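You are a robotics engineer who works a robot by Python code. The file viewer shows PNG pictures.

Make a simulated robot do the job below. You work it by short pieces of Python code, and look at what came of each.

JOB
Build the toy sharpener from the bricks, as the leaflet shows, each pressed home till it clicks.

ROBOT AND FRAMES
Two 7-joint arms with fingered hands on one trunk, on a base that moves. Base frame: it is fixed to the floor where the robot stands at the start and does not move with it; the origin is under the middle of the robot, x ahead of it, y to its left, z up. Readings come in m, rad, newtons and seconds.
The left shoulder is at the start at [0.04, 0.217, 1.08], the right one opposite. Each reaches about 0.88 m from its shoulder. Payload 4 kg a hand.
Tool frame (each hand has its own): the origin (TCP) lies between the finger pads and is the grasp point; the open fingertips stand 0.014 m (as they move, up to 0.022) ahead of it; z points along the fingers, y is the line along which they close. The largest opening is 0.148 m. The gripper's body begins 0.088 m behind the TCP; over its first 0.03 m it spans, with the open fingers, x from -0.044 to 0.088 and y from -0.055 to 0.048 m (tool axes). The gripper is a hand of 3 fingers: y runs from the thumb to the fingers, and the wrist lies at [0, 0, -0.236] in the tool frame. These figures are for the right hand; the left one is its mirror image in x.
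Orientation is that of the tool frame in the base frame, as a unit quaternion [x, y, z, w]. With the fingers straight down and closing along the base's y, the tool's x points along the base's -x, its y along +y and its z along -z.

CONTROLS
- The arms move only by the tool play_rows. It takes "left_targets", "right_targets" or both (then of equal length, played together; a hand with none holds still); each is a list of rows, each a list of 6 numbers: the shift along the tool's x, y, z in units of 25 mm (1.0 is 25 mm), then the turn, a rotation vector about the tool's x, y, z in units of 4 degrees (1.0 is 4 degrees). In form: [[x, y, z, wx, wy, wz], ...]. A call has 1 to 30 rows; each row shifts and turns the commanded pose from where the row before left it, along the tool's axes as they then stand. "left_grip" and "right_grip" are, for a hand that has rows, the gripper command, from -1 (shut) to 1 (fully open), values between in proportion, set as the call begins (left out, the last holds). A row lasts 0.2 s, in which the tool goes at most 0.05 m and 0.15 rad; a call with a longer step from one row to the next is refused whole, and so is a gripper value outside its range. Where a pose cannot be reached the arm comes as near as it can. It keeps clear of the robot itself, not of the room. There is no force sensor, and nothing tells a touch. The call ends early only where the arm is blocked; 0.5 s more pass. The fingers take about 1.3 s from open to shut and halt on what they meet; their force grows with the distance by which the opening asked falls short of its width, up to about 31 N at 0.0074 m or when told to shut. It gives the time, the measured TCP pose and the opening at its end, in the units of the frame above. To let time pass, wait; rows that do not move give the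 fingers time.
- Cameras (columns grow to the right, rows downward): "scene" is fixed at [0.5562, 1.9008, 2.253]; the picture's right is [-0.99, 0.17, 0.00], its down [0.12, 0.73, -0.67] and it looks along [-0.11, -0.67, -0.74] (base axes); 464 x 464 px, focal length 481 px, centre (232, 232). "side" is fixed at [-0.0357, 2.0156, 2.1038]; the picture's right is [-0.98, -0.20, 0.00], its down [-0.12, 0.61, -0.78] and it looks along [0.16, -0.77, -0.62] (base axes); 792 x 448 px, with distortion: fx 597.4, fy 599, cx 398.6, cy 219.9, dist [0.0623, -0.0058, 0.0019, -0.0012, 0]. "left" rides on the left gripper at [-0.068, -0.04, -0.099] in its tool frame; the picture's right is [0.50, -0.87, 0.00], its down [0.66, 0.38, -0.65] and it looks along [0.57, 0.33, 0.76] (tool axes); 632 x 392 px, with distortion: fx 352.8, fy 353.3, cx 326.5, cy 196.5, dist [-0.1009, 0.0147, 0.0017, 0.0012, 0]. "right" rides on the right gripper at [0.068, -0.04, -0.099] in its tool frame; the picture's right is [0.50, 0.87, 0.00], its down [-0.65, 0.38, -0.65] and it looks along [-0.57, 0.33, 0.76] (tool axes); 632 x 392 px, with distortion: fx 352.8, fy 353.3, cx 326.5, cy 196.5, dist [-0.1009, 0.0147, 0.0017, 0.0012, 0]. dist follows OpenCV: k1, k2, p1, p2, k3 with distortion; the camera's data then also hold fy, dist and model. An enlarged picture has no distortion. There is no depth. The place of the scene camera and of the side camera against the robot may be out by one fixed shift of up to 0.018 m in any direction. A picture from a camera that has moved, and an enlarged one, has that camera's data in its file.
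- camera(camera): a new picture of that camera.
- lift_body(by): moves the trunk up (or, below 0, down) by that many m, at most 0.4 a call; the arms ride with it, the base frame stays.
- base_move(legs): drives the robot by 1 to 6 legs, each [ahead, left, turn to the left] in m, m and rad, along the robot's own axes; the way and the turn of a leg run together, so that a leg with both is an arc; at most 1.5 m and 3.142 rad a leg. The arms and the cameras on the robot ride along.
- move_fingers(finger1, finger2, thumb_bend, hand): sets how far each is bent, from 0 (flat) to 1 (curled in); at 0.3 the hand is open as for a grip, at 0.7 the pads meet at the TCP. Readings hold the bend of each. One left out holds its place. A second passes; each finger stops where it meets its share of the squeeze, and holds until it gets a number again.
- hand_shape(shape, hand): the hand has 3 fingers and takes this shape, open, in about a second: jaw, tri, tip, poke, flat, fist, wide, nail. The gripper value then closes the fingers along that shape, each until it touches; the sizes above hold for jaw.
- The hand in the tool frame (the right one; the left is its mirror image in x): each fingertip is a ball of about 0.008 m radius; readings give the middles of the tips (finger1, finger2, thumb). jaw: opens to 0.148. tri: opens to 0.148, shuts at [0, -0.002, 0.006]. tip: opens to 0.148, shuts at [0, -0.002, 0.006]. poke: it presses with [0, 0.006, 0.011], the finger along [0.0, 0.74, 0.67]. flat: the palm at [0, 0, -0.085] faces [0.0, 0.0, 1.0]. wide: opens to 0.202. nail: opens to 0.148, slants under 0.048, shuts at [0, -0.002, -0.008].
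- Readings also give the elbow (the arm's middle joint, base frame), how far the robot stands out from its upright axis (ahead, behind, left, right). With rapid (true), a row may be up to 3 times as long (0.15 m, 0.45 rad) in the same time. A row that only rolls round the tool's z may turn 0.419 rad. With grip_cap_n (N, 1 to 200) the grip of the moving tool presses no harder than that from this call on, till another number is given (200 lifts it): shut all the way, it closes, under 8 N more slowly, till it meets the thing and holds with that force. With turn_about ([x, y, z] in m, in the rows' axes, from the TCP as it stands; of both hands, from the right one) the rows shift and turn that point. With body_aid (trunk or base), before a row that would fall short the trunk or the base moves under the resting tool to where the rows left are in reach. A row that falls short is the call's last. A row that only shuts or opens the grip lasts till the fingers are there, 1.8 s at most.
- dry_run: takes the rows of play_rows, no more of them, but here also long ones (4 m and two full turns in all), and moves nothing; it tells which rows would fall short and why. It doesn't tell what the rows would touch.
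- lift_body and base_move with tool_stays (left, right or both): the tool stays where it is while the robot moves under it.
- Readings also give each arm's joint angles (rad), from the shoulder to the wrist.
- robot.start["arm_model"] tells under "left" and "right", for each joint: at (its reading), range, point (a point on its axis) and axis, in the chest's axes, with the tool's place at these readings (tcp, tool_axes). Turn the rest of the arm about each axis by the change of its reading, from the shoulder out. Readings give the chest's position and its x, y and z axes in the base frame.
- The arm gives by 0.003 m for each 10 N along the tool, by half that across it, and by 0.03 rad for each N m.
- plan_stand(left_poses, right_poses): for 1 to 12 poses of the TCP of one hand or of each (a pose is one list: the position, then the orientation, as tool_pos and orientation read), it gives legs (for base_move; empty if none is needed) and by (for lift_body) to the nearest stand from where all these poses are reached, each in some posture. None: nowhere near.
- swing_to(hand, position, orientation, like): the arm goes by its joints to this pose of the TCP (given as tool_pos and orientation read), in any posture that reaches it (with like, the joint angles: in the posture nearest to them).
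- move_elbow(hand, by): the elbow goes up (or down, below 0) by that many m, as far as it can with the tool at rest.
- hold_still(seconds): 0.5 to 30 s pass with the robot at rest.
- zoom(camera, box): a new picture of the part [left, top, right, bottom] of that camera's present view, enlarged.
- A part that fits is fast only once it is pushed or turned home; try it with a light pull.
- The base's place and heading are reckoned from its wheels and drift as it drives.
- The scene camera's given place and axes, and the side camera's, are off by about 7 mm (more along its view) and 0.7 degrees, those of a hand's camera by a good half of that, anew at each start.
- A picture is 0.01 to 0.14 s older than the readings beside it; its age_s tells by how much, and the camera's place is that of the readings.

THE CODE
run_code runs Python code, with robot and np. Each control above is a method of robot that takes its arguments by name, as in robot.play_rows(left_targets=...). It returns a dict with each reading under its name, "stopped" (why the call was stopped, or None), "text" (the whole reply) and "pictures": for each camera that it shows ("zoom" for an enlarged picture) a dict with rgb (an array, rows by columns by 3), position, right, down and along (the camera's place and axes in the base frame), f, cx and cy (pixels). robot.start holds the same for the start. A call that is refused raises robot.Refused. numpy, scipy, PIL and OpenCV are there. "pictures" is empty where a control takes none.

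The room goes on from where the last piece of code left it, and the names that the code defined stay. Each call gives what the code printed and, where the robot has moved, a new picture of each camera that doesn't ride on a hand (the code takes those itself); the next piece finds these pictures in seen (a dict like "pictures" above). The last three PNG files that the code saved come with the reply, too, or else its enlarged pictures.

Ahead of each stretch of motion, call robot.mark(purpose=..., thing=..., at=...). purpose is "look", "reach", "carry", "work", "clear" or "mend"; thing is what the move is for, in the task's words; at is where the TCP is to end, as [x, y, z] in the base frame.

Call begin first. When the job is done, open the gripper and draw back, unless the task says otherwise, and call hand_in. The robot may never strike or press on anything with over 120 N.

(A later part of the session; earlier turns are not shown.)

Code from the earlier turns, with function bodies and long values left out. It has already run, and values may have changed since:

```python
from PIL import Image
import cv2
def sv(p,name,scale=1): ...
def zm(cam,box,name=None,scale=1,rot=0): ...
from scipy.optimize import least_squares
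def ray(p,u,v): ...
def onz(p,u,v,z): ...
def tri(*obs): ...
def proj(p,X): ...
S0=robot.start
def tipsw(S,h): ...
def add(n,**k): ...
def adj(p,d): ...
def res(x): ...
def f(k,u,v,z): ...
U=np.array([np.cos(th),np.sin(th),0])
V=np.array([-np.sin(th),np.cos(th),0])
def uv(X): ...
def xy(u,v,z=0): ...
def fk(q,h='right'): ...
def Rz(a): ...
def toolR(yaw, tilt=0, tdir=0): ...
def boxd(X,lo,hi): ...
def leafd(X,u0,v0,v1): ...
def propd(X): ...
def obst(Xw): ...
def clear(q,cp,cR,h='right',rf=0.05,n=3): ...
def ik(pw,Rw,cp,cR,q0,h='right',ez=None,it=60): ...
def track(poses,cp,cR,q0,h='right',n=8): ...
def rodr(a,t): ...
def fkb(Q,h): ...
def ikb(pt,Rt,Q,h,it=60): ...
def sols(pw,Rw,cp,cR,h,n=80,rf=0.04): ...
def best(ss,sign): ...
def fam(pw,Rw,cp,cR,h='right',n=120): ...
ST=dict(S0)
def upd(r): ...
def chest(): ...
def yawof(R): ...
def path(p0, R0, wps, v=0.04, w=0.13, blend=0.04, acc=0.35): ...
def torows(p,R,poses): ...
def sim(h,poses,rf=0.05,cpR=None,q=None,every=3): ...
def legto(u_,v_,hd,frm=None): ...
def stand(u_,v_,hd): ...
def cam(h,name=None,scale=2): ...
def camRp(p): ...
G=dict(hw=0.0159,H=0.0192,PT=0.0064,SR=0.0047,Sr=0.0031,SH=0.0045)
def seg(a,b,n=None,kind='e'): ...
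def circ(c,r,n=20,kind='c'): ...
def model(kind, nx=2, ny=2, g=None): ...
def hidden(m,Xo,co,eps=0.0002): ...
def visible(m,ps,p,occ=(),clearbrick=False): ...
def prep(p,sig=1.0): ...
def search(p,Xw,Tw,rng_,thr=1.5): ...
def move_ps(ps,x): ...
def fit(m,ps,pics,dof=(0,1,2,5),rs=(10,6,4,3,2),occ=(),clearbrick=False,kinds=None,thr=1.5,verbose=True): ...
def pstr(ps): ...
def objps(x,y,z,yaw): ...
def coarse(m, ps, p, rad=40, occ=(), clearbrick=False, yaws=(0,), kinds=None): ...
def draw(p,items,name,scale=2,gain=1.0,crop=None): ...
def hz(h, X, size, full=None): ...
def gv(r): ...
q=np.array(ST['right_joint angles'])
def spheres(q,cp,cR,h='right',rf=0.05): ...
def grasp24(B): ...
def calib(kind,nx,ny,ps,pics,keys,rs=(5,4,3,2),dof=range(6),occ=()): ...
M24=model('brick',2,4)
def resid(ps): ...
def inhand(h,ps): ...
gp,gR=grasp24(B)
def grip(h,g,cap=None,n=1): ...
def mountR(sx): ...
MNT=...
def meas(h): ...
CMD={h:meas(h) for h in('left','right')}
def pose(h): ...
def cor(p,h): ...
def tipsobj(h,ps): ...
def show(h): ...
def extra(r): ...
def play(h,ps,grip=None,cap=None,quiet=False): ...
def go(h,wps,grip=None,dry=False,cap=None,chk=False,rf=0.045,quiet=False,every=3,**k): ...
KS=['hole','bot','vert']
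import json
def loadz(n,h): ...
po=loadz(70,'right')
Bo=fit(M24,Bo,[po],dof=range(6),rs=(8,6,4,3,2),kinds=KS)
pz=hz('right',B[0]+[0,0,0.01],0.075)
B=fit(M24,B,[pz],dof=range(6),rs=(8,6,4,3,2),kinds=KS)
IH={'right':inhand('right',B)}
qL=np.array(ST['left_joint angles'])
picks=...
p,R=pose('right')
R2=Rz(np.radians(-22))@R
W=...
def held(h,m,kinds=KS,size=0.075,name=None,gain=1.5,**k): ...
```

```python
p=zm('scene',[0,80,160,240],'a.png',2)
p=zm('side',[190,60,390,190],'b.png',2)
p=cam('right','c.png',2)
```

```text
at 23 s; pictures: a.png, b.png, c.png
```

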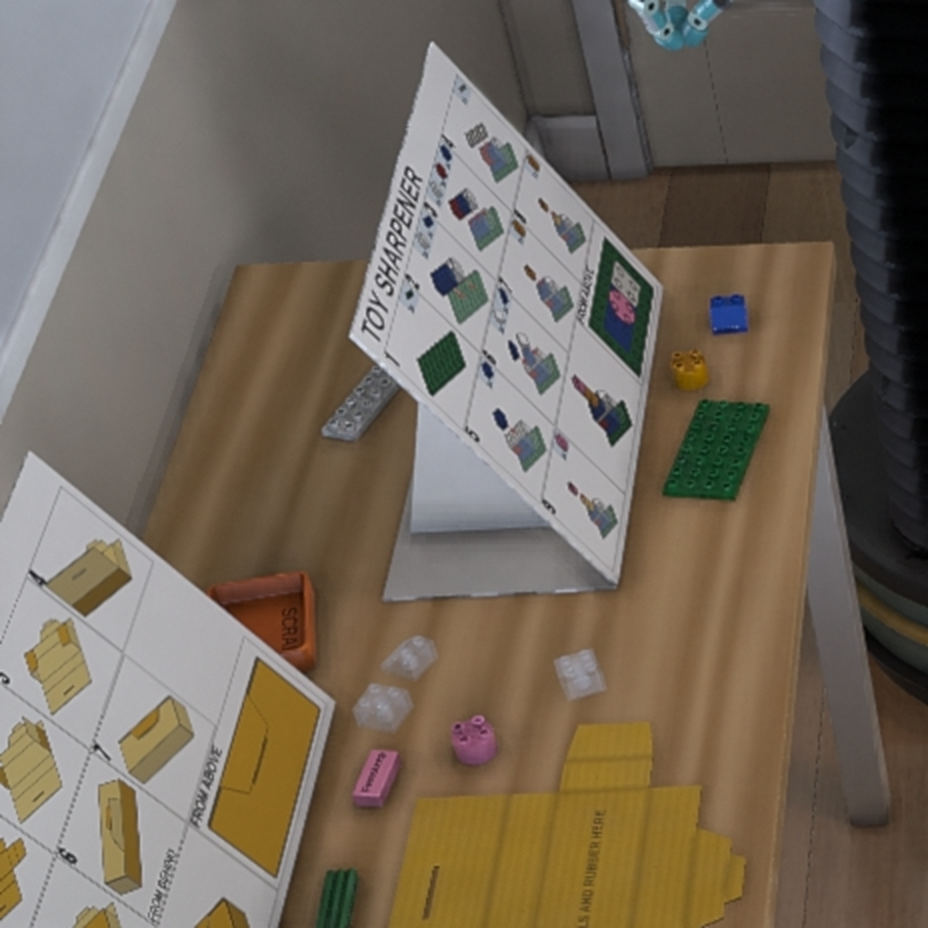

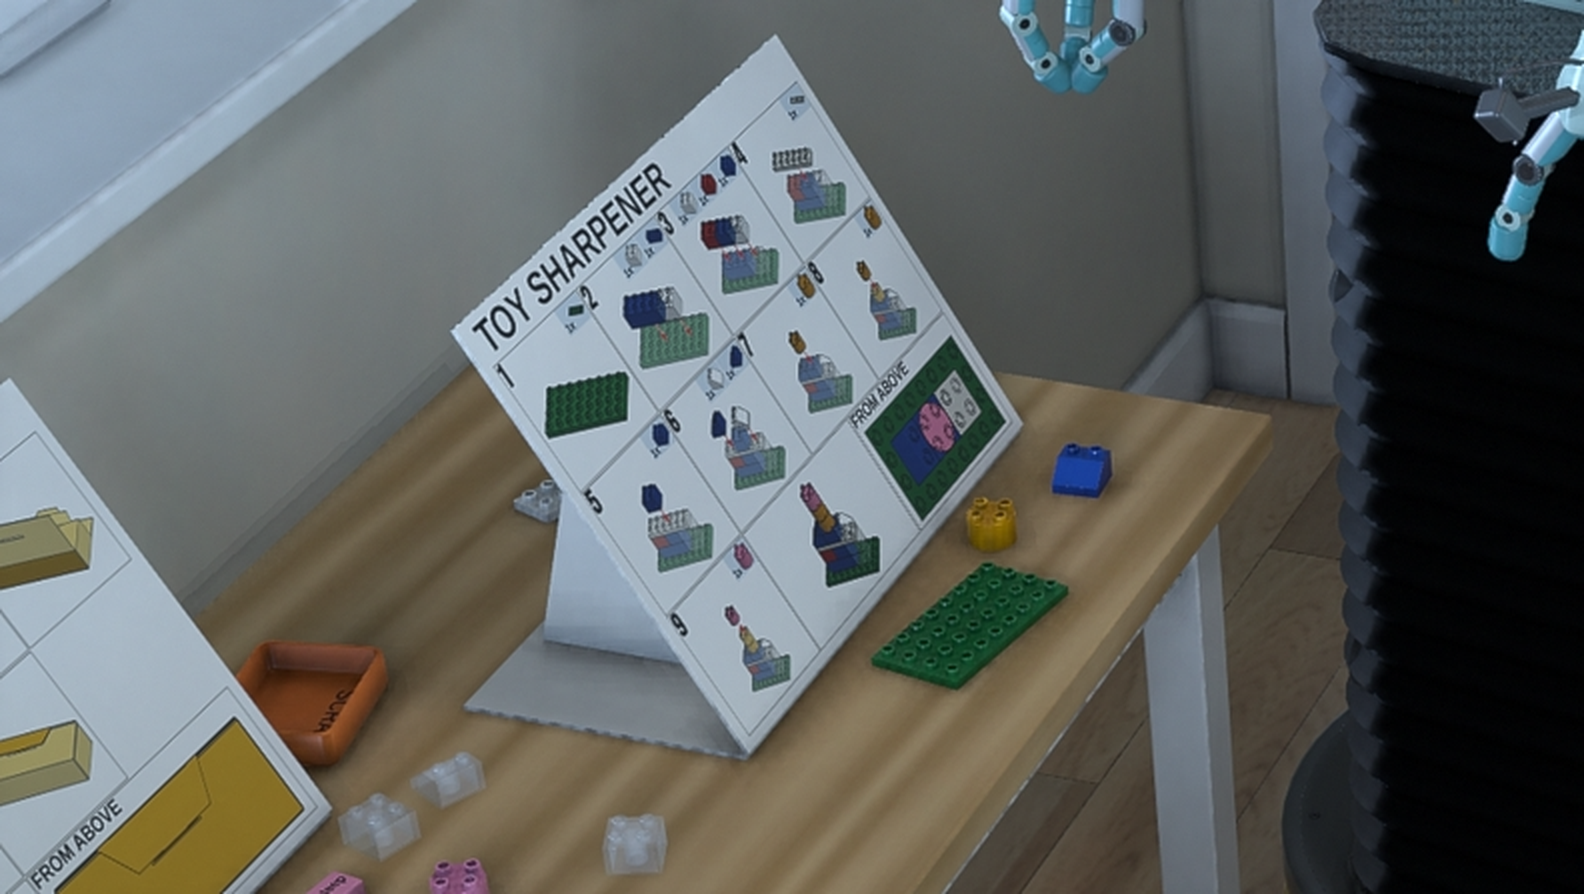

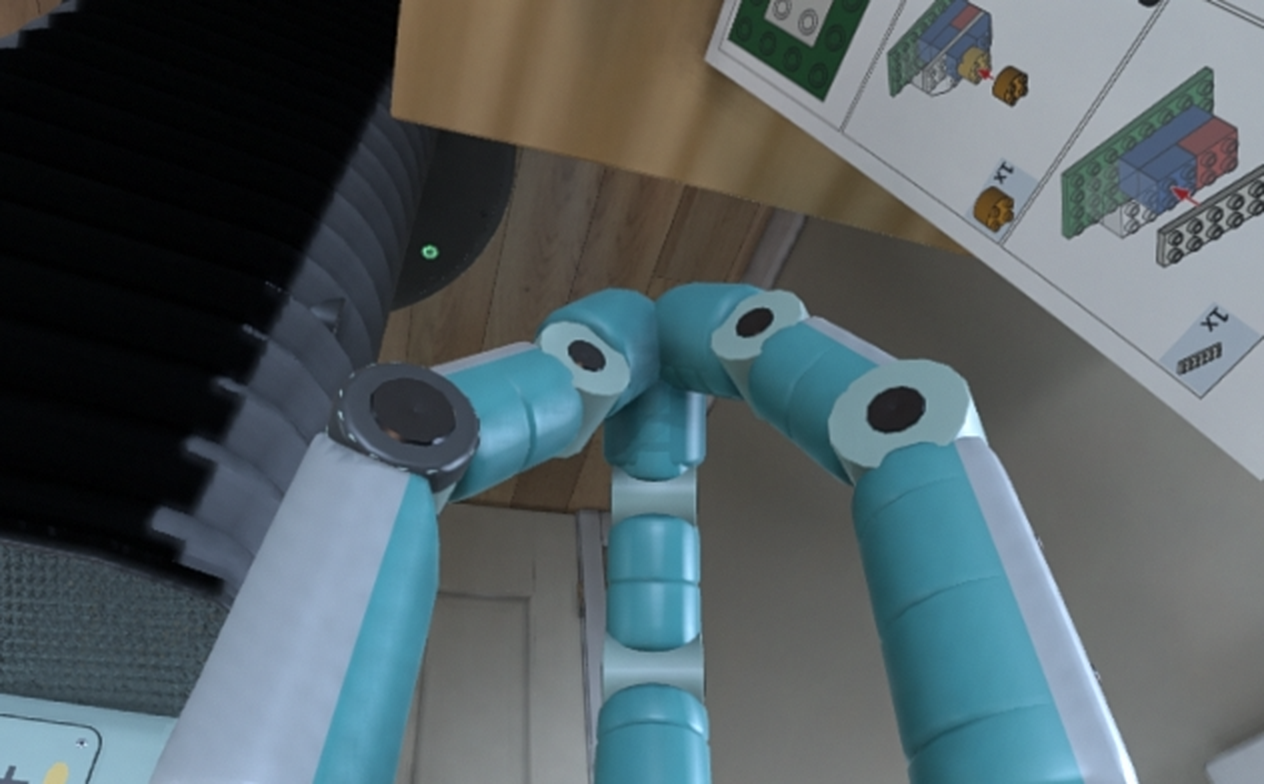

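```python
p=cam('left','a.png',2)
p=zm('scene',[100,90,330,320],'b.png',2)
p=zm('side',[250,90,560,300],'c.png',2)
def blueblobs(p):
    im=np.array(p['rgb']).astype(int);m=((im[...,2]>im[...,0]*1.9+5)&(im[...,2]>im[...,1]*1.5)&(im[...,2]>35)).astype(np.uint8)
    n,lab,st,cen=cv2.connectedComponentsWithStats(m);return [(int(c[0]),int(c[1]),int(s[4])) for c,s in zip(cen[1:],st[1:]) if s[4]>=2]
for c in('scene','side'):
    print(c,blueblobs(cam(c)));print('  start',blueblobs(S0['pictures'][c]))
```

```text
scene [(434, 84, 3), (125, 133, 19), (106, 136, 5), (440, 268, 330), (116, 282, 44), (92, 385, 71)]
  start [(434, 83, 2), (125, 133, 19), (47, 137, 51), (106, 137, 4), (440, 268, 334), (116, 282, 42), (92, 385, 73)]
side [(268, 104, 13), (307, 125, 21), (332, 128, 41), (758, 147, 15), (72, 212, 18), (77, 232, 64), (643, 240, 19), (228, 273, 90), (717, 374, 179), (765, 351, 12), (637, 374, 833), (134, 372, 149)]
  start [(268, 104, 13), (245, 117, 5), (307, 125, 21), (332, 128, 40), (757, 147, 15), (72, 212, 18), (77, 232, 63), (643, 240, 20), (228, 273, 90), (717, 374, 179), (765, 351, 12), (637, 374, 840), (134, 372, 147)]
at 23 s; pictures: a.png, b.png, c.png
```

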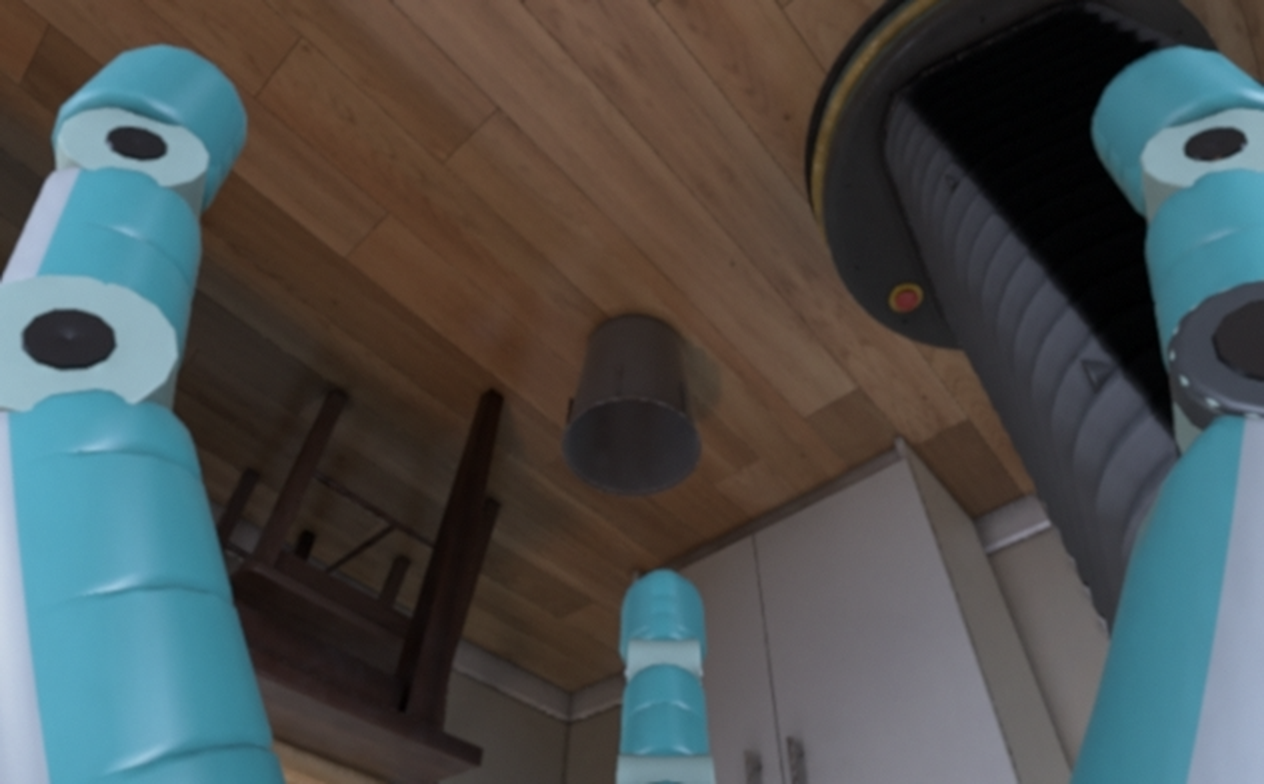

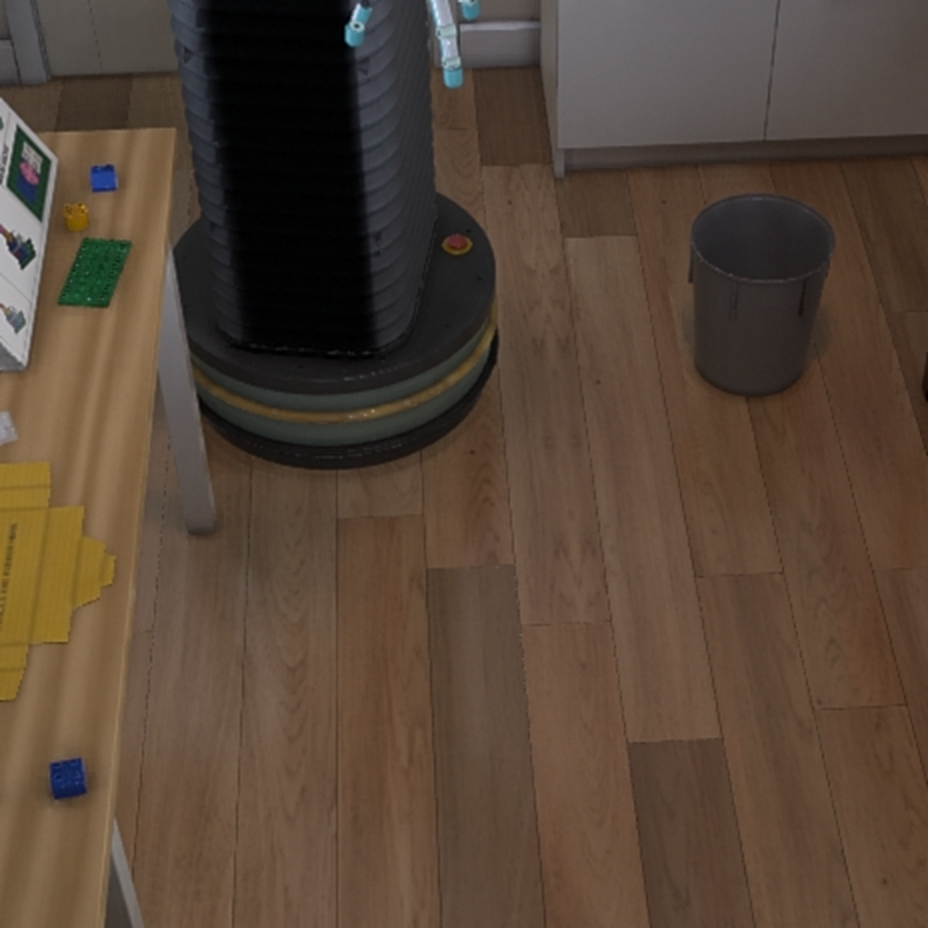

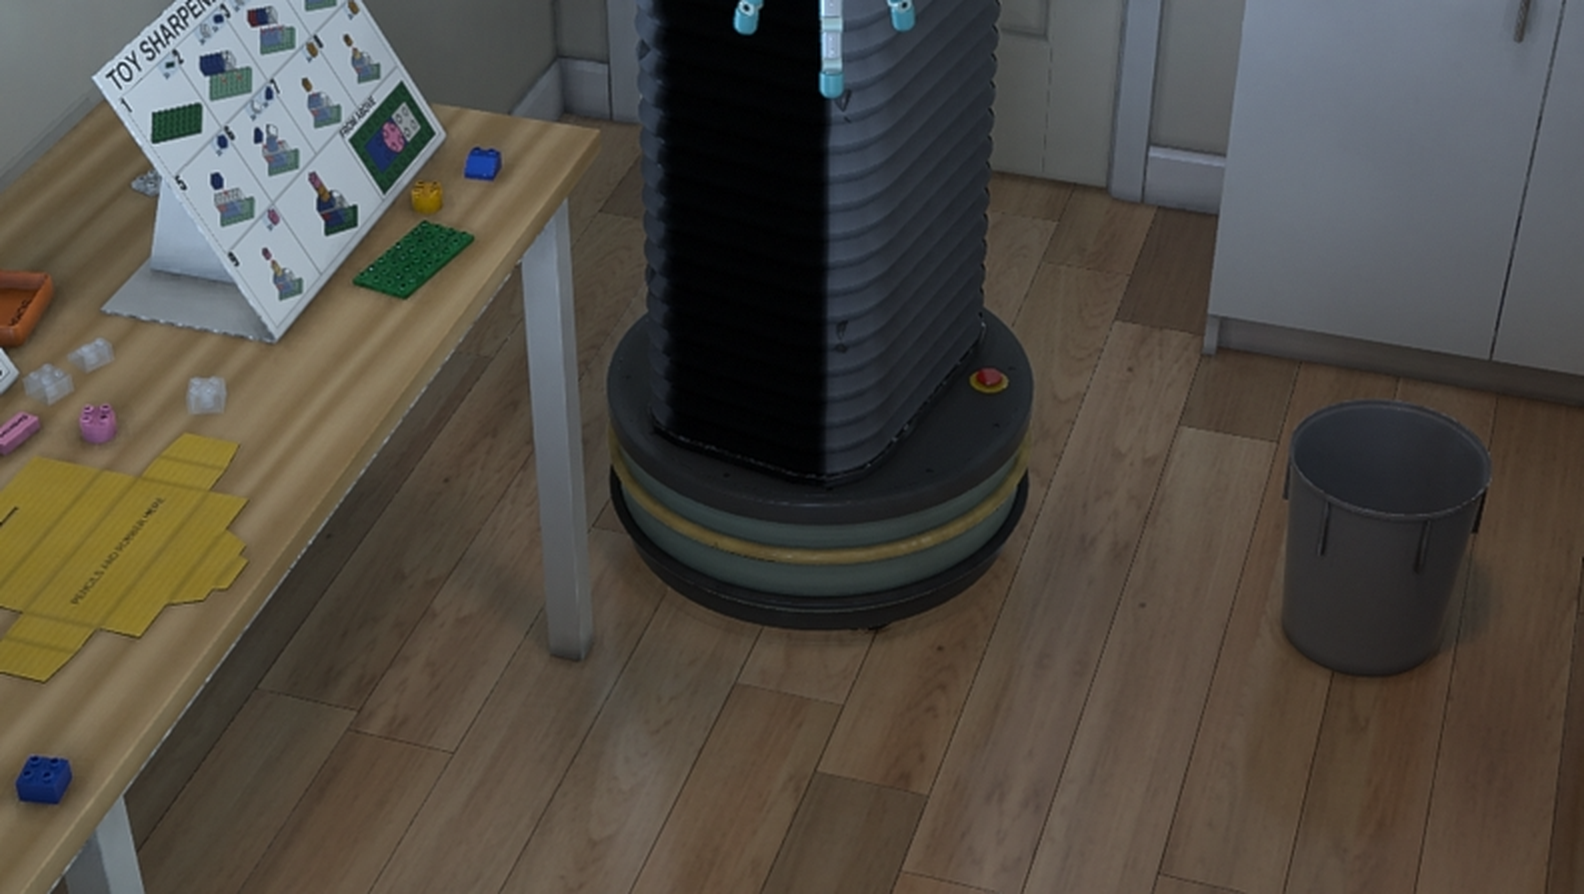

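```python
CMD['right']=(CMD['right'][0]+[-0.001,0,-0.003],CMD['right'][1])
robot.mark(purpose='mend',thing='blue 2x4 brick',at=list(map(float,xy(1.07,-0.30,1.04))))
W=[(xy(0.90,-0.28,1.04),toolR(280)),(xy(1.07,-0.30,1.04),toolR(215))]
go('right',W,dry=True,chk=True,rf=0.05,every=5,w=0.145,acc=0.5)
r=go('right',W,grip=gv(0.05),w=0.145,acc=0.5)
p=cam('right','a.png',2)
```

```text
0 [ 0.768 -0.243  1.   ] [ 2.11  0.71 -1.75  2.02 -1.84  2.04 -0.88] 0.0 [ 0.98 -0.39  1.23] [(0.145, 'leaf', 'tip'), (0.151, 'prop', 'tip')]
5 [ 0.859 -0.269  1.028] [ 2.21  0.98 -1.79  1.98 -1.9   2.18 -0.55] 0.0 [ 1.03 -0.47  1.21] [(0.068, 'leaf', 'tip'), (0.133, 'prop', 'tip')]
10 [ 0.957 -0.287  1.04 ] [ 2.31  1.16 -1.89  1.83 -2.07  2.35 -0.29] 0.0 [ 1.06 -0.53  1.19] [(0.045, 'leaf', 'tip'), (0.126, 'prop', 'tip')]
15 [ 1.06  -0.299  1.04 ] [ 2.38  1.24 -1.99  1.57 -2.28  2.47 -0.05] 0.0 [ 1.06 -0.56  1.17] [(0.058, 'leaf', 'tip'), (0.084, 'sill', 'knuckle')]
16 [ 1.07 -0.3   1.04] [ 2.38  1.24 -2.    1.54 -2.3   2.48 -0.03] 0.0 [ 1.06 -0.56  1.17] [(0.063, 'leaf', 'tip'), (0.072, 'sill', 'knuckle')]
worst (0.045, 'leaf', 'tip', 10)
17 rows; every row is in reach
right p [ 1.0296 -0.4149  1.0373] uv [ 1.068 -0.301  1.037] yaw -144.8 meas-cmd [-1.7 -1.1 -2.7] [-0.01 -0.51  0.23] w 0.0849 q [ 2.37  1.26 -1.97  1.58 -2.33  2.51 -0.02] elb [ 1.07 -0.56  1.17] t 27.7
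at 28 s; pictures: scene, side, a.png
```

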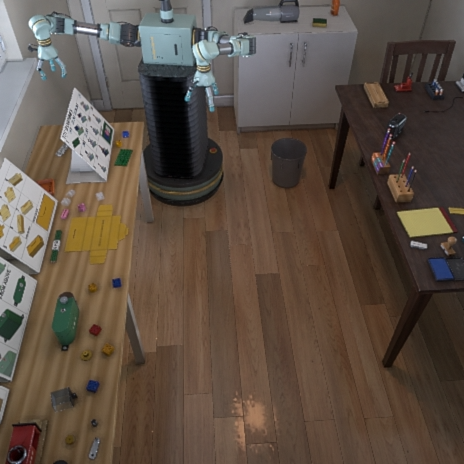

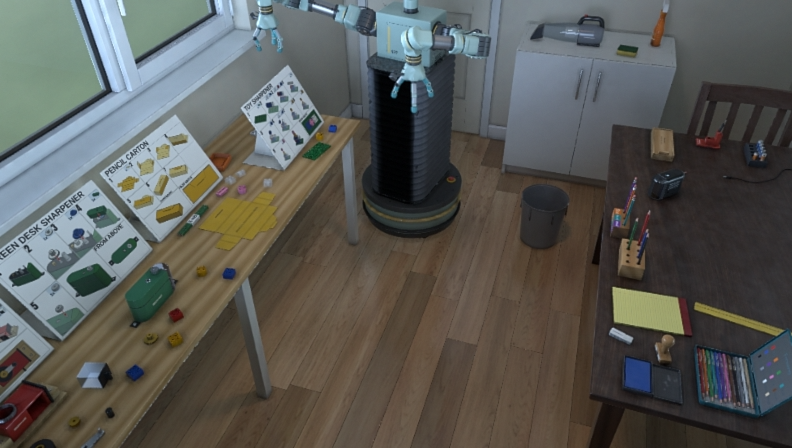

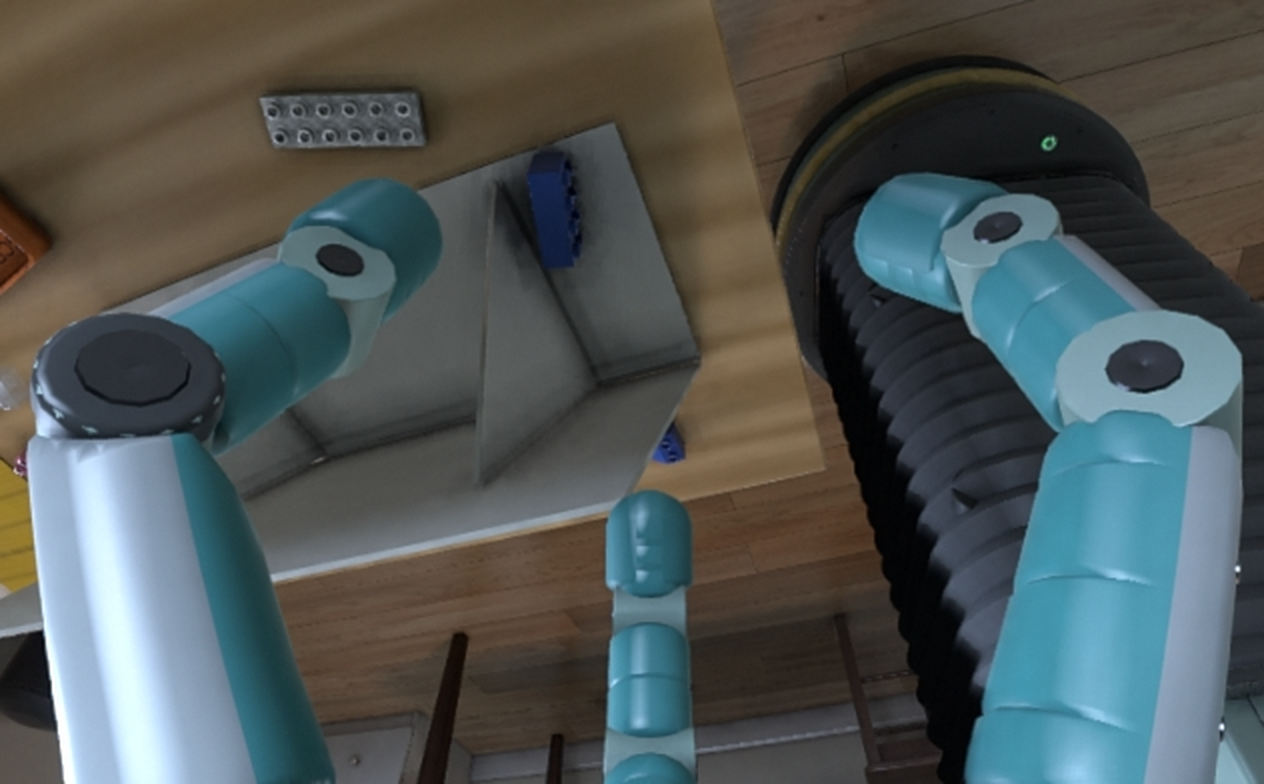

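```python
full=cor(cam('right'),'right')
c=onz(full,553/2,210/2,0.73);print(uv(c))
pz=hz('right',c,0.12);sv(pz,'a.png',2)
for nm,a,b,z in[('foot corner',613,124,0.7145),('foot front',698,360,0.7145),('rib back',500,182,0.7145),('rib front',597,382,0.7145),('rib2 front',322,458,0.7145),('table corner',823,470,0.712),('table end',712,2,0.712)]: print(nm,uv(onz(full,a/2,b/2,z)))
o,d=ray(full,481/2,483/2);t=(-0.185-o@V)/(d@V);print('rib top',uv(o+t*d))
o,d=ray(full,275/2,580/2);t=(0.978-o[2])/d[2];print('leaf top',uv(o+t*d));o,d=ray(full,620/2,497/2);t=(0.978-o[2])/d[2];print('leaf top corner',uv(o+t*d))
G['PT']=0.005;M26=model('plate',2,6);GP=objps(1.0571,-0.222,0.713,65)
pg=hz('right',GP[0],0.12);GP=coarse(M26,GP,pg,50,yaws=(-2,0,2));GP=fit(M26,GP,[pg],rs=(5,4,3,2),kinds=['hole']);g,_=calib('plate',2,6,GP,[pg],['PT'],dof=(0,1,2,5));draw(pg,[(M26,GP)],'b.png');print(uv(GP[0]))
```

```text
[ 0.9773 -0.204   0.73  ]
foot corner [ 1.0113 -0.2568  0.7145]
foot front [ 0.8196 -0.2533  0.7145]
rib back [ 1.0003 -0.1752  0.7145]
rib front [ 0.8244 -0.172   0.7145]
rib2 front [0.8235 0.0921 0.7145]
table corner [ 0.6617 -0.3231  0.712 ]
table end [ 1.0578 -0.3328  0.712 ]
rib top [ 0.9578 -0.185   0.9365]
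leaf top [ 0.9712 -0.1037  0.978 ]
leaf top corner [ 0.9747 -0.2568  0.978 ]
fit n=192 med=0.14 in=1.00 p=[1054.38 -220.21  717.16] yaw=63.74 tilt=(0.00,0.00)
{'PT': np.float64(5.76)} med 0.17 in 0.99 p=[1054.43 -220.43  716.71] yaw=63.75 tilt=(0.00,0.00)
[ 1.072  -0.1051  0.7172]
at 28 s; pictures: a.png, b.png
```

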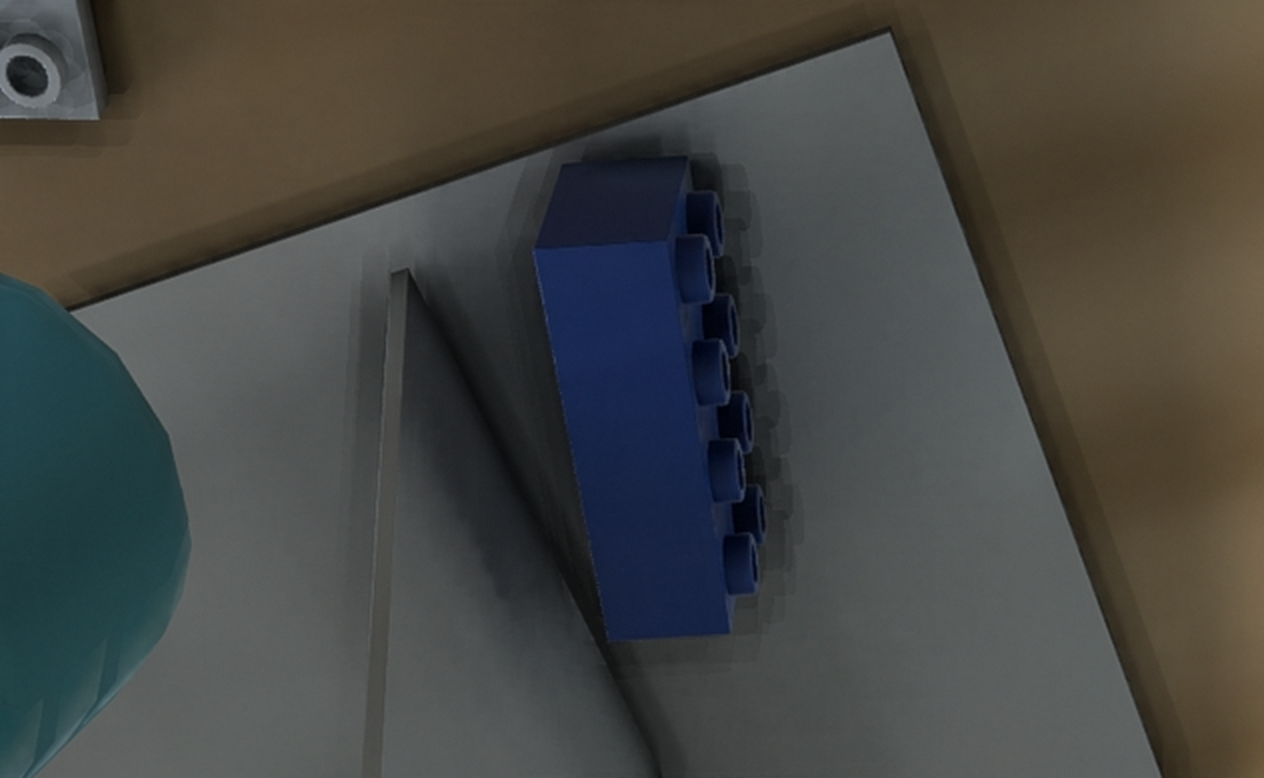

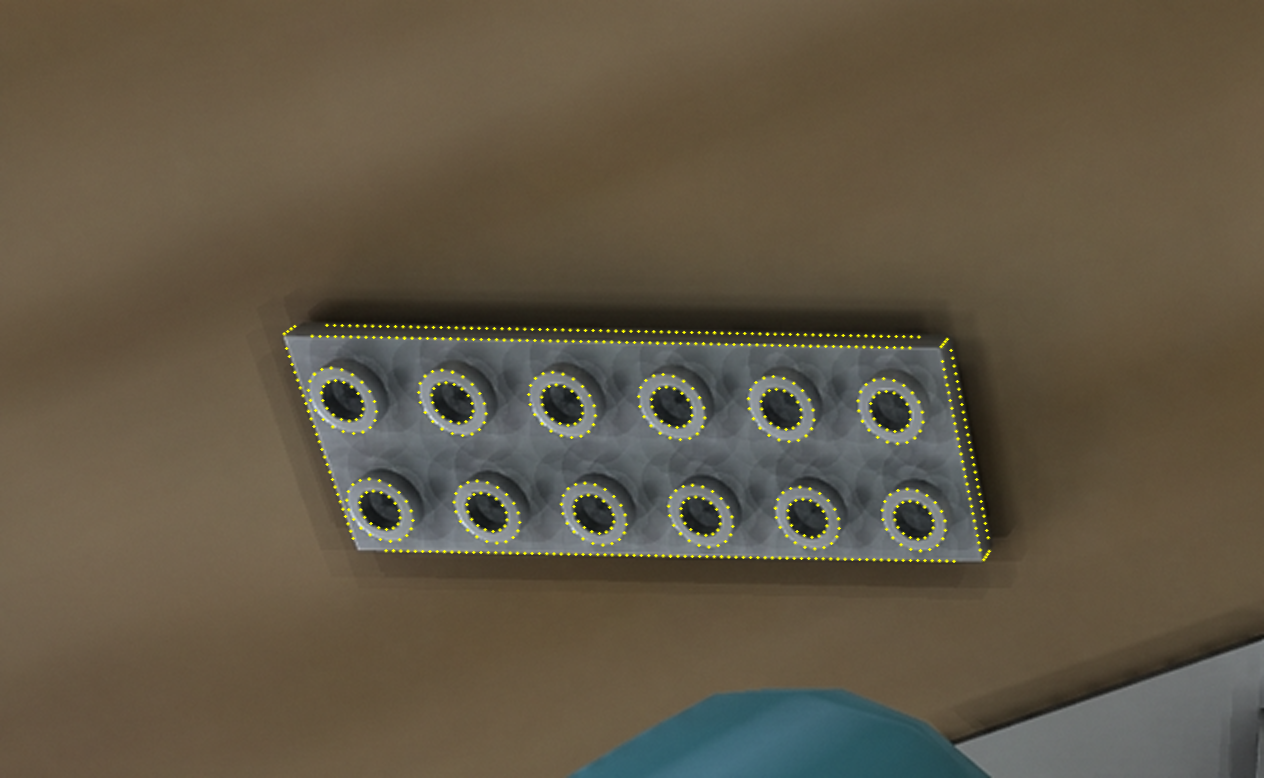

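```python
G['PT']=0.0058;M26=model('plate',2,6);MP=model('plate',4,8)
a_,b_=M24['ab'];H_=G['H']
def lying(x,y,z,az):
    zz=np.array([np.cos(az),np.sin(az),0]);xx=np.array([0,0,1.]);return np.array([x,y,z]),np.stack([xx,np.cross(zz,xx),zz],1)
# x up, z = studs; y = z cross x
cs=[((a_,-b_,0),(536,249)),((a_,-b_,H_),(668,240)),((a_,b_,H_),(730,632)),((a_,b_,0),(608,640)),((-a_,-b_,0),(562,165)),((-a_,-b_,H_),(686,157))]
def rr(x):
    t,R=lying(*x);return np.concatenate([proj(pz,t+R@np.array(c))[0]*2-u for c,u in cs])
so=least_squares(rr,[*c,np.radians(-105)]);print(so.x,so.fun.round(1));L=lying(*so.x)
L=fit(M24,L,[pz],rs=(3,2,2),thr=1.0);print(uv(L[0]),uv(L[1][:,2]),uv(L[1][:,1]))
for cc in[(a_,-b_,0),(a_,b_,0),(a_,-b_,H_+0.004),(a_,b_,H_+0.004)]:print(uv(L[0]+L[1]@cc))
draw(pz,[(M24,L)],'a.png',gain=1.6)
zf=L[0][2]-a_
for nm,a,b in[('foot corner',890,33),('foot back',65,315),('foot side',1160,775),('rib back',408,270),('rib base',660,770)]: print(nm,uv(onz(pz,a/2,b/2,zf)))
```

```text
[ 0.9532 -0.3008  0.7323 -1.9441] [-1.3  1.9 -0.8  2.4 -0.8 -0.   0.9 -1.   0.5 -1.7  1.6 -1.9]
fit n=490 med=0.45 in=0.80 p=[ 954.47 -301.95  735.78] yaw=158.67 tilt=(-20.85,-53.37)
[ 0.9815 -0.1971  0.7358] [-0.2611 -0.9653  0.    ] [-0.9653  0.2611  0.    ]
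[ 1.0122 -0.2054  0.7515]
[ 0.9508 -0.1888  0.7515]
[ 1.0062 -0.2276  0.7515]
[ 0.9448 -0.211   0.7515]
foot corner [ 1.014  -0.2586  0.72  ]
foot back [ 1.0152 -0.1223  0.72  ]
foot side [ 0.879  -0.2572  0.72  ]
rib back [ 1.0045 -0.1759  0.72  ]
rib base [ 0.9084 -0.1751  0.72  ]
at 28 s; pictures: a.png
```

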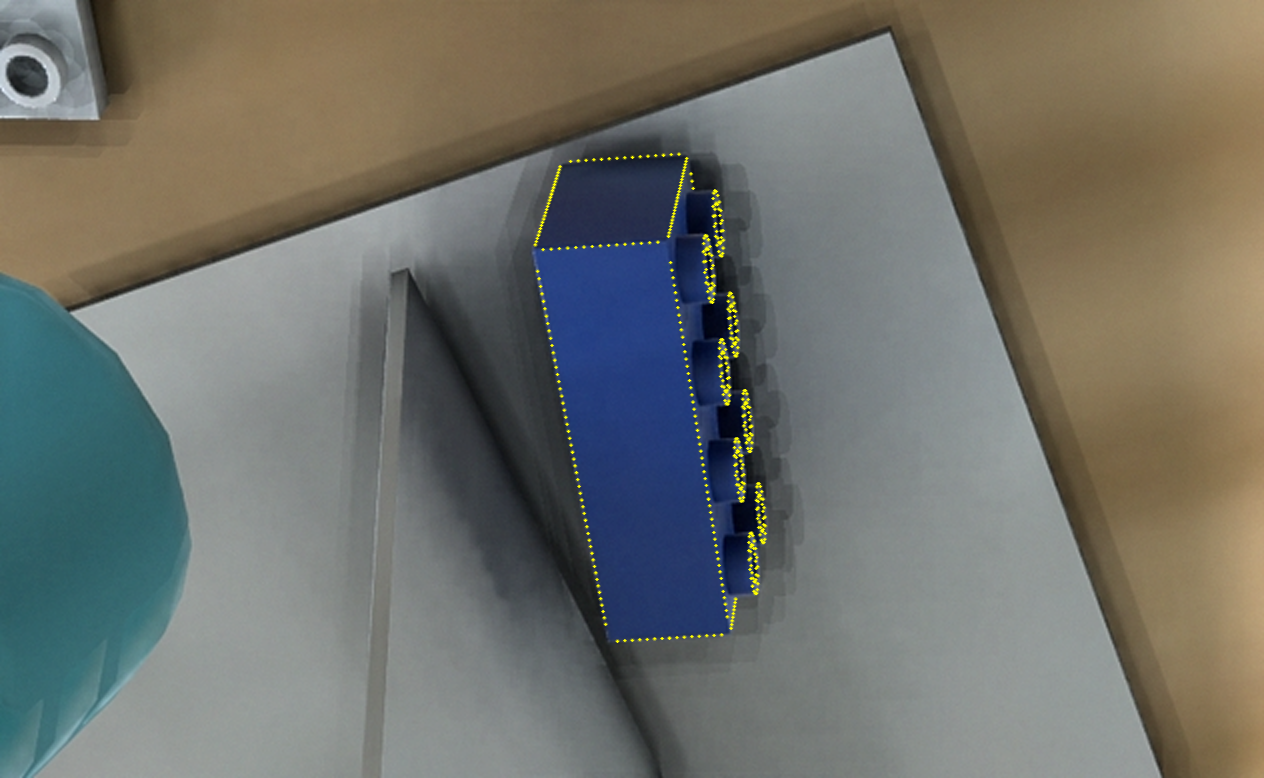

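```python
raw=cam('right');c0=dict(raw);c0['position']=MNT['right'][1];c0['right'],c0['down'],c0['along']=MNT['right'][0].T
def hub(px,az,off):
    er=np.array([np.cos(np.radians(az)),np.sin(np.radians(az)),0]);n=np.cross([0,0,1],er);n*=np.sign(n@MNT['right'][1])
    o,d=ray(c0,px[0]/2,px[1]/2);X=o+d*(off-o@n)/(d@n);return round(X@er*1000,1),round(X[2]*1000,1)
for r_,tm,td,fm,fd in[(82,(132,368),(168,188),(1167,366),(1123,185)),(50,(132,367),(340,260),(1144,365),(997,227)),(40,(176,366),(389,280),(1098,368),(940,245)),(7,(412,412),(586,354),(896,408),(755,321))]:
    print(r_,'thumb',hub(tm,270,0.011),hub(td,270,0.0095),'finger',hub(fm,30,0.011),hub(fd,30,0.0095))
print(ST['right_fingertips'])
```

```text
82 thumb (np.float64(64.9), np.float64(-47.2)) (np.float64(77.2), np.float64(-15.7)) finger (np.float64(65.5), np.float64(-47.9)) (np.float64(77.1), np.float64(-16.1))
50 thumb (np.float64(65.0), np.float64(-47.0)) (np.float64(53.8), np.float64(-15.3)) finger (np.float64(63.9), np.float64(-46.7)) (np.float64(61.2), np.float64(-13.3))
40 thumb (np.float64(61.6), np.float64(-44.9)) (np.float64(46.8), np.float64(-15.1)) finger (np.float64(60.1), np.float64(-44.9)) (np.float64(53.5), np.float64(-11.7))
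7 thumb (np.float64(37.6), np.float64(-38.8)) (np.float64(16.1), np.float64(-12.5)) finger (np.float64(39.7), np.float64(-39.6)) (np.float64(24.9), np.float64(-10.1))
[[0.0442, 0.0251, 0.0063], [-0.043, 0.0247, 0.006], [-0.0001, -0.0495, 0.0056]]
at 28 s; pictures: none, as the robot has not moved
```

```python
def bend(r): return float(0.3+(0.082-r)/0.185)
def spheres(q,cp,cR,h='right',rf=0.05):
    p,R,pts,axs=fk(q,h);W=lambda X:cp+X@cR.T;S=[];p=p
    for t in np.linspace(0,1,7): S.append((pts[1]+(pts[3]-pts[1])*t,0.055,'upper'))
    S.append((pts[3],0.07,'elbow'))
    for t in np.linspace(0,1,9): S.append((pts[3]+(pts[5]-pts[3])*t,0.05,'fore'))
    a6=axs[5]*np.sign(axs[5]@R[:,2]);S.append((pts[5]-a6*0.02,0.052,'cap'))
    S+=[(p+R@x,r,n) for x,r,n in handsph(h,rf)]
    return W(np.array([s[0] for s in S])),np.array([s[1] for s in S]),[s[2] for s in S]
def handsph(h,rf):
    sx=1 if h=='right' else -1;S=[(np.array([0,0,z]),r,'hand') for z,r in[(-0.19,0.04),(-0.15,0.04),(-0.115,0.05)]]
    S.append((np.array([sx*0.075,-0.044,-0.106]),0.022,'cam'));rf=(rf,rf) if np.isscalar(rf) else rf
    for a,r,ex in((30,rf[0],0.016),(150,rf[0],0.016),(270,rf[1],0.008)):
        d=np.array([np.cos(np.radians(a)),np.sin(np.radians(a)),0]);rk=np.interp(r,[0.007,0.04,0.055,0.082,0.1],[0.039,0.061,0.066,0.066,0.075]);ex=np.interp(r,[0,0.05,0.082],[ex,ex*0.7,-0.005]);n='T' if a==270 else 'F'
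        S+=[(d*r+[0,0,0.006],0.009,n+'tip'),(d*(r+ex)+[0,0,-0.012],0.012,n+'dist'),(d*rk+[0,0,-0.043],0.014,n+'knuck'),(d*0.04+[0,0,-0.09],0.015,n+'root')]
    return S
from matplotlib.path import Path as MPath
def ribd(X,v0):
    T=np.array([[0.825,0.713],[1.005,0.713],[0.956,0.94]]);p=X[...,[0,2]].reshape(-1,2);ds=[]
    for i in range(3):
        a,b=T[i],T[(i+1)%3];t=np.clip(((p-a)@(b-a))/((b-a)@(b-a)),0,1);ds.append(np.linalg.norm(p-a-t[:,None]*(b-a),axis=1))
    e=lambda a,b:(b[0]-a[0])*(p[:,1]-a[1])-(b[1]-a[1])*(p[:,0]-a[0]);ins=(e(T[0],T[1])>0)&(e(T[1],T[2])>0)&(e(T[2],T[0])>0)
    d=np.where(ins,0,np.min(ds,0));return np.hypot(d,np.maximum(0,np.abs(X[...,1].ravel()-v0)-0.002)).reshape(X.shape[:-1])
ZT=0.714
def obst(Xw):
    X=np.stack([Xw@U,Xw@V,Xw[...,2]],-1)
    return {'leaf':leafd(X,0.825,-0.262,0.165),'rib':np.minimum(ribd(X,-0.174),ribd(X,0.08)),'leaf2':leafd(X,1.033,0.285,1.6),'sill':boxd(X,[1.195,-0.48,0.995],[1.4,2,1.03]),'wall':1.253-X[...,0],'green':boxd(X,[0.845,0.83,0.7],[0.915,1.05,0.82]),'table':boxd(X,[0.668,-0.33,0.68],[1.235,2,ZT])}
def hclear(h,p,R,rf,n=3,skip=()):
    S=handsph(h,rf);X=np.array([p+R@s[0] for s in S]);r=np.array([s[1] for s in S]);out=[]
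    for k,d in obst(X).items():
        if k in skip: continue
        d=d-r;i=int(np.argmin(d));out.append((round(float(d[i]),3),k,S[i][2]))
    return sorted(out)[:n]
def sim(h,poses,rf=0.05,cpR=None,q=None,every=3):
    cp,cR=cpR or chest();q=np.array(ST[h+'_joint angles']) if q is None else q;worst=(9,)
    for i,(p,R) in enumerate(poses):
        q,e,el=ik(p,R,cp,cR,q,h);c=clear(q,cp,cR,h,rf,4);c2=[x for x in c if not(x[1]=='table' and x[2][1:]=='tip')];worst=min(worst,c2[0]+(i,))
        if i%every==0 or i==len(poses)-1 or e>0.002: print(i,uv(p).round(3),q.round(2),round(e,3),uv(el).round(2),c[:3])
    print('worst',worst);return q
def graspL(L,tilt=38):
    up=np.array([0,0,1.]);s=L[1][:,2].copy();s[2]=0;s/=np.linalg.norm(s);y=np.cross(up,s)
    if y@U<0:y=-y
    z=-(s*np.sin(np.radians(tilt))+up*np.cos(np.radians(tilt)));R=np.stack([np.cross(y,z),y,z],1)
    c=L[0]+s*0.0096+up*0.003+y*(0.0318+0.008)   # where the middle between the two fingertips goes
    return c-R@[0,0.005,0.006],R
gp,gR=graspL(L);print(uv(gp),yawof(gR))
Rmid=toolR(290,20,84)
W1=[(xy(1.075,-0.33,0.92),Rmid),(gp-gR[:,2]*0.075+U*0.02,gR)]
W2=[(gp-gR[:,2]*0.03,gR),(gp,gR)]
p,R=pose('right');q=sim('right',path(p,R,W1+W2),rf=(0.018,0.088),every=3)
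def rollz(R,a): return R@Rz(np.radians(a))
Rend=toolR(174,32,84)
W3=[(gp+[0,0,0.004]+gR[:,1]*0.03,gR),(xy(1.085,-0.245,0.755),gR),(xy(1.07,-0.25,0.775),rollz(gR,85)),(xy(1.045,-0.25,0.76),Rend),(xy(1.045,-0.25,0.734),Rend)]
print(yawof(rollz(gR,85)))
q=sim('right',path(gp,gR,W3),rf=(0.008,0.074),q=q,every=3)
```

```text
Traceback (most recent call last):
  File "code40", line 18, in <module>
    from matplotlib.path import Path as MPath
ModuleNotFoundError: No module named 'matplotlib'
at 28 s; pictures: none, as the robot has not moved
```

```python
def ribd(X,v0):
    T=np.array([[0.825,0.713],[1.005,0.713],[0.956,0.94]]);p=X[...,[0,2]].reshape(-1,2);ds=[]
    for i in range(3):
        a,b=T[i],T[(i+1)%3];t=np.clip(((p-a)@(b-a))/((b-a)@(b-a)),0,1);ds.append(np.linalg.norm(p-a-t[:,None]*(b-a),axis=1))
    e=lambda a,b:(b[0]-a[0])*(p[:,1]-a[1])-(b[1]-a[1])*(p[:,0]-a[0]);ins=(e(T[0],T[1])>0)&(e(T[1],T[2])>0)&(e(T[2],T[0])>0)
    d=np.where(ins,0,np.min(ds,0));return np.hypot(d,np.maximum(0,np.abs(X[...,1].ravel()-v0)-0.002)).reshape(X.shape[:-1])
ZT=0.714
def obst(Xw):
    X=np.stack([Xw@U,Xw@V,Xw[...,2]],-1)
    return {'leaf':leafd(X,0.825,-0.262,0.165),'rib':np.minimum(ribd(X,-0.174),ribd(X,0.08)),'leaf2':leafd(X,1.033,0.285,1.6),'sill':boxd(X,[1.195,-0.48,0.995],[1.4,2,1.03]),'wall':1.253-X[...,0],'green':boxd(X,[0.845,0.83,0.7],[0.915,1.05,0.82]),'table':boxd(X,[0.668,-0.33,0.68],[1.235,2,ZT])}
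def hclear(h,p,R,rf,n=3,skip=()):
    S=handsph(h,rf);X=np.array([p+R@s[0] for s in S]);r=np.array([s[1] for s in S]);out=[]
    for k,d in obst(X).items():
        if k in skip: continue
        d=d-r;i=int(np.argmin(d));out.append((round(float(d[i]),3),k,S[i][2]))
    return sorted(out)[:n]
def sim(h,poses,rf=0.05,cpR=None,q=None,every=3):
    cp,cR=cpR or chest();q=np.array(ST[h+'_joint angles']) if q is None else q;worst=(9,)
    for i,(p,R) in enumerate(poses):
        q,e,el=ik(p,R,cp,cR,q,h);c=clear(q,cp,cR,h,rf,4);c2=[x for x in c if not(x[1]=='table' and x[2][1:]=='tip')];worst=min(worst,c2[0]+(i,))
        if i%every==0 or i==len(poses)-1 or e>0.002: print(i,uv(p).round(3),q.round(2),round(e,3),uv(el).round(2),c[:3])
    print('worst',worst);return q
def graspL(L,tilt=38):
    up=np.array([0,0,1.]);s=L[1][:,2].copy();s[2]=0;s/=np.linalg.norm(s);y=np.cross(up,s)
    if y@U<0:y=-y
    z=-(s*np.sin(np.radians(tilt))+up*np.cos(np.radians(tilt)));R=np.stack([np.cross(y,z),y,z],1)
    c=L[0]+s*0.0096+up*0.003+y*(0.0318+0.008)   # where the middle between the two fingertips goes
    return c-R@[0,0.005,0.006],R
gp,gR=graspL(L);print(uv(gp),yawof(gR))
Rmid=toolR(290,20,84)
W1=[(xy(1.075,-0.33,0.92),Rmid),(gp-gR[:,2]*0.075+U*0.02,gR)]
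W2=[(gp-gR[:,2]*0.03,gR),(gp,gR)]
p,R=pose('right');q=sim('right',path(p,R,W1+W2),rf=(0.018,0.088),every=3)
def rollz(R,a): return R@Rz(np.radians(a))
Rend=toolR(174,32,84)
W3=[(gp+[0,0,0.004]+gR[:,1]*0.03,gR),(xy(1.085,-0.245,0.755),gR),(xy(1.07,-0.25,0.775),rollz(gR,85)),(xy(1.045,-0.25,0.76),Rend),(xy(1.045,-0.25,0.734),Rend)]
print(yawof(rollz(gR,85)))
q=sim('right',path(gp,gR,W3),rf=(0.008,0.074),q=q,every=3)
```

```text
[ 1.0116 -0.219   0.7435] -21.334852675984685
0 [ 1.07  -0.301  1.036] [ 2.36  1.26 -1.97  1.56 -2.32  2.48 -0.06] 0.0 [ 1.07 -0.56  1.17] [(0.052, 'sill', 'Ttip'), (0.078, 'wall', 'cam'), (0.086, 'leaf', 'Fdist')]
3 [ 1.071 -0.309  1.006] [ 2.33  1.37 -1.94  1.72 -2.28  2.32 -0.22] 0.0 [ 1.07 -0.59  1.14] [(0.073, 'sill', 'cam'), (0.076, 'leaf', 'Fdist'), (0.078, 'wall', 'cam')]
6 [ 1.073 -0.317  0.972] [ 2.31  1.5  -1.94  1.86 -2.24  2.13 -0.46] 0.0 [ 1.08 -0.63  1.11] [(0.053, 'sill', 'cam'), (0.084, 'leaf', 'Fdist'), (0.085, 'wall', 'cam')]
9 [ 1.074 -0.325  0.938] [ 2.29  1.63 -1.96  1.94 -2.19  1.94 -0.75] 0.0 [ 1.08 -0.66  1.07] [(0.047, 'sill', 'cam'), (0.065, 'leaf', 'Tdist'), (0.099, 'wall', 'cam')]
12 [ 1.065 -0.318  0.899] [ 2.25  1.7  -2.04  2.04 -2.18  1.7  -0.95] 0.0 [ 1.07 -0.68  1.06] [(0.041, 'leaf', 'Tknuck'), (0.078, 'sill', 'cam'), (0.08, 'rib', 'Ttip')]
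15 [ 1.042 -0.291  0.851] [ 2.17  1.68 -2.19  2.18 -2.33  1.37 -0.95] 0.0 [ 1.07 -0.68  1.05] [(0.03, 'leaf', 'Tknuck'), (0.056, 'rib', 'Ttip'), (0.111, 'wall', 'elbow')]
18 [ 1.019 -0.261  0.801] [ 2.06  1.59 -2.39  2.22 -2.62  1.03 -0.81] 0.0 [ 1.08 -0.65  1.07] [(0.004, 'leaf', 'cam'), (0.047, 'rib', 'Ttip'), (0.063, 'table', 'Ftip')]
21 [ 1.012 -0.219  0.744] [ 1.86  1.33 -2.47  2.08 -2.85  0.82 -0.38] 0.0 [ 1.08 -0.57  1.08] [(0.006, 'table', 'Ftip'), (0.007, 'rib', 'Ttip'), (0.023, 'leaf', 'cam')]
worst (0.004, 'leaf', 'cam', 18)
-104.99955115880557
0 [ 1.024 -0.223  0.745] [ 1.89  1.37 -2.49  2.05 -2.8   0.78 -0.43] 0.0 [ 1.08 -0.58  1.08] [(0.013, 'table', 'Ftip'), (0.015, 'rib', 'Ttip'), (0.033, 'leaf', 'cam')]
3 [ 1.084 -0.245  0.757] [ 2.04  1.52 -2.53  1.94 -2.5   0.68 -0.7 ] 0.0 [ 1.08 -0.63  1.07] [(0.024, 'table', 'Ftip'), (0.035, 'rib', 'Ttip'), (0.085, 'sill', 'fore')]
6 [ 1.08  -0.247  0.762] [ 2.03  1.54 -2.5   1.96 -2.5   0.72 -0.35] 0.0 [ 1.08 -0.64  1.07] [(0.029, 'table', 'Ftip'), (0.032, 'rib', 'Ttip'), (0.088, 'sill', 'fore')]
9 [ 1.076 -0.248  0.767] [ 2.03  1.55 -2.47  1.98 -2.5   0.75  0.01] 0.0 [ 1.08 -0.64  1.07] [(0.034, 'table', 'Ftip'), (0.047, 'rib', 'Ttip'), (0.091, 'sill', 'fore')]
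12 [ 1.072 -0.249  0.772] [ 2.03  1.56 -2.46  2.   -2.5   0.78  0.37] 0.0 [ 1.08 -0.64  1.07] [(0.04, 'table', 'Ftip'), (0.071, 'rib', 'Tdist'), (0.087, 'leaf', 'hand')]
15 [ 1.067 -0.25   0.773] [ 2.03  1.56 -2.45  2.01 -2.47  0.81  0.72] 0.0 [ 1.08 -0.64  1.07] [(0.043, 'table', 'Ftip'), (0.082, 'leaf', 'hand'), (0.086, 'rib', 'Fdist')]
18 [ 1.061 -0.25   0.77 ] [ 2.03  1.53 -2.44  2.   -2.38  0.82  1.03] 0.0 [ 1.08 -0.63  1.07] [(0.038, 'table', 'Ftip'), (0.077, 'rib', 'Fdist'), (0.079, 'leaf', 'hand')]
21 [ 1.054 -0.25   0.766] [ 2.01  1.52 -2.42  1.97 -2.28  0.8   1.33] 0.0 [ 1.08 -0.63  1.07] [(0.033, 'table', 'Ftip'), (0.07, 'rib', 'Fdist'), (0.078, 'leaf', 'hand')]
24 [ 1.048 -0.25   0.762] [ 1.99  1.52 -2.41  1.95 -2.17  0.76  1.63] 0.0 [ 1.08 -0.63  1.07] [(0.03, 'table', 'Ftip'), (0.065, 'rib', 'Fdist'), (0.079, 'leaf', 'hand')]
27 [ 1.045 -0.25   0.734] [ 1.9   1.47 -2.44  1.91 -2.16  0.62  1.88] 0.0 [ 1.08 -0.61  1.07] [(0.002, 'table', 'Ftip'), (0.061, 'rib', 'Fdist'), (0.083, 'sill', 'fore')]
worst (0.015, 'rib', 'Ttip', 0)
at 28 s; pictures: none, as the robot has not moved
```

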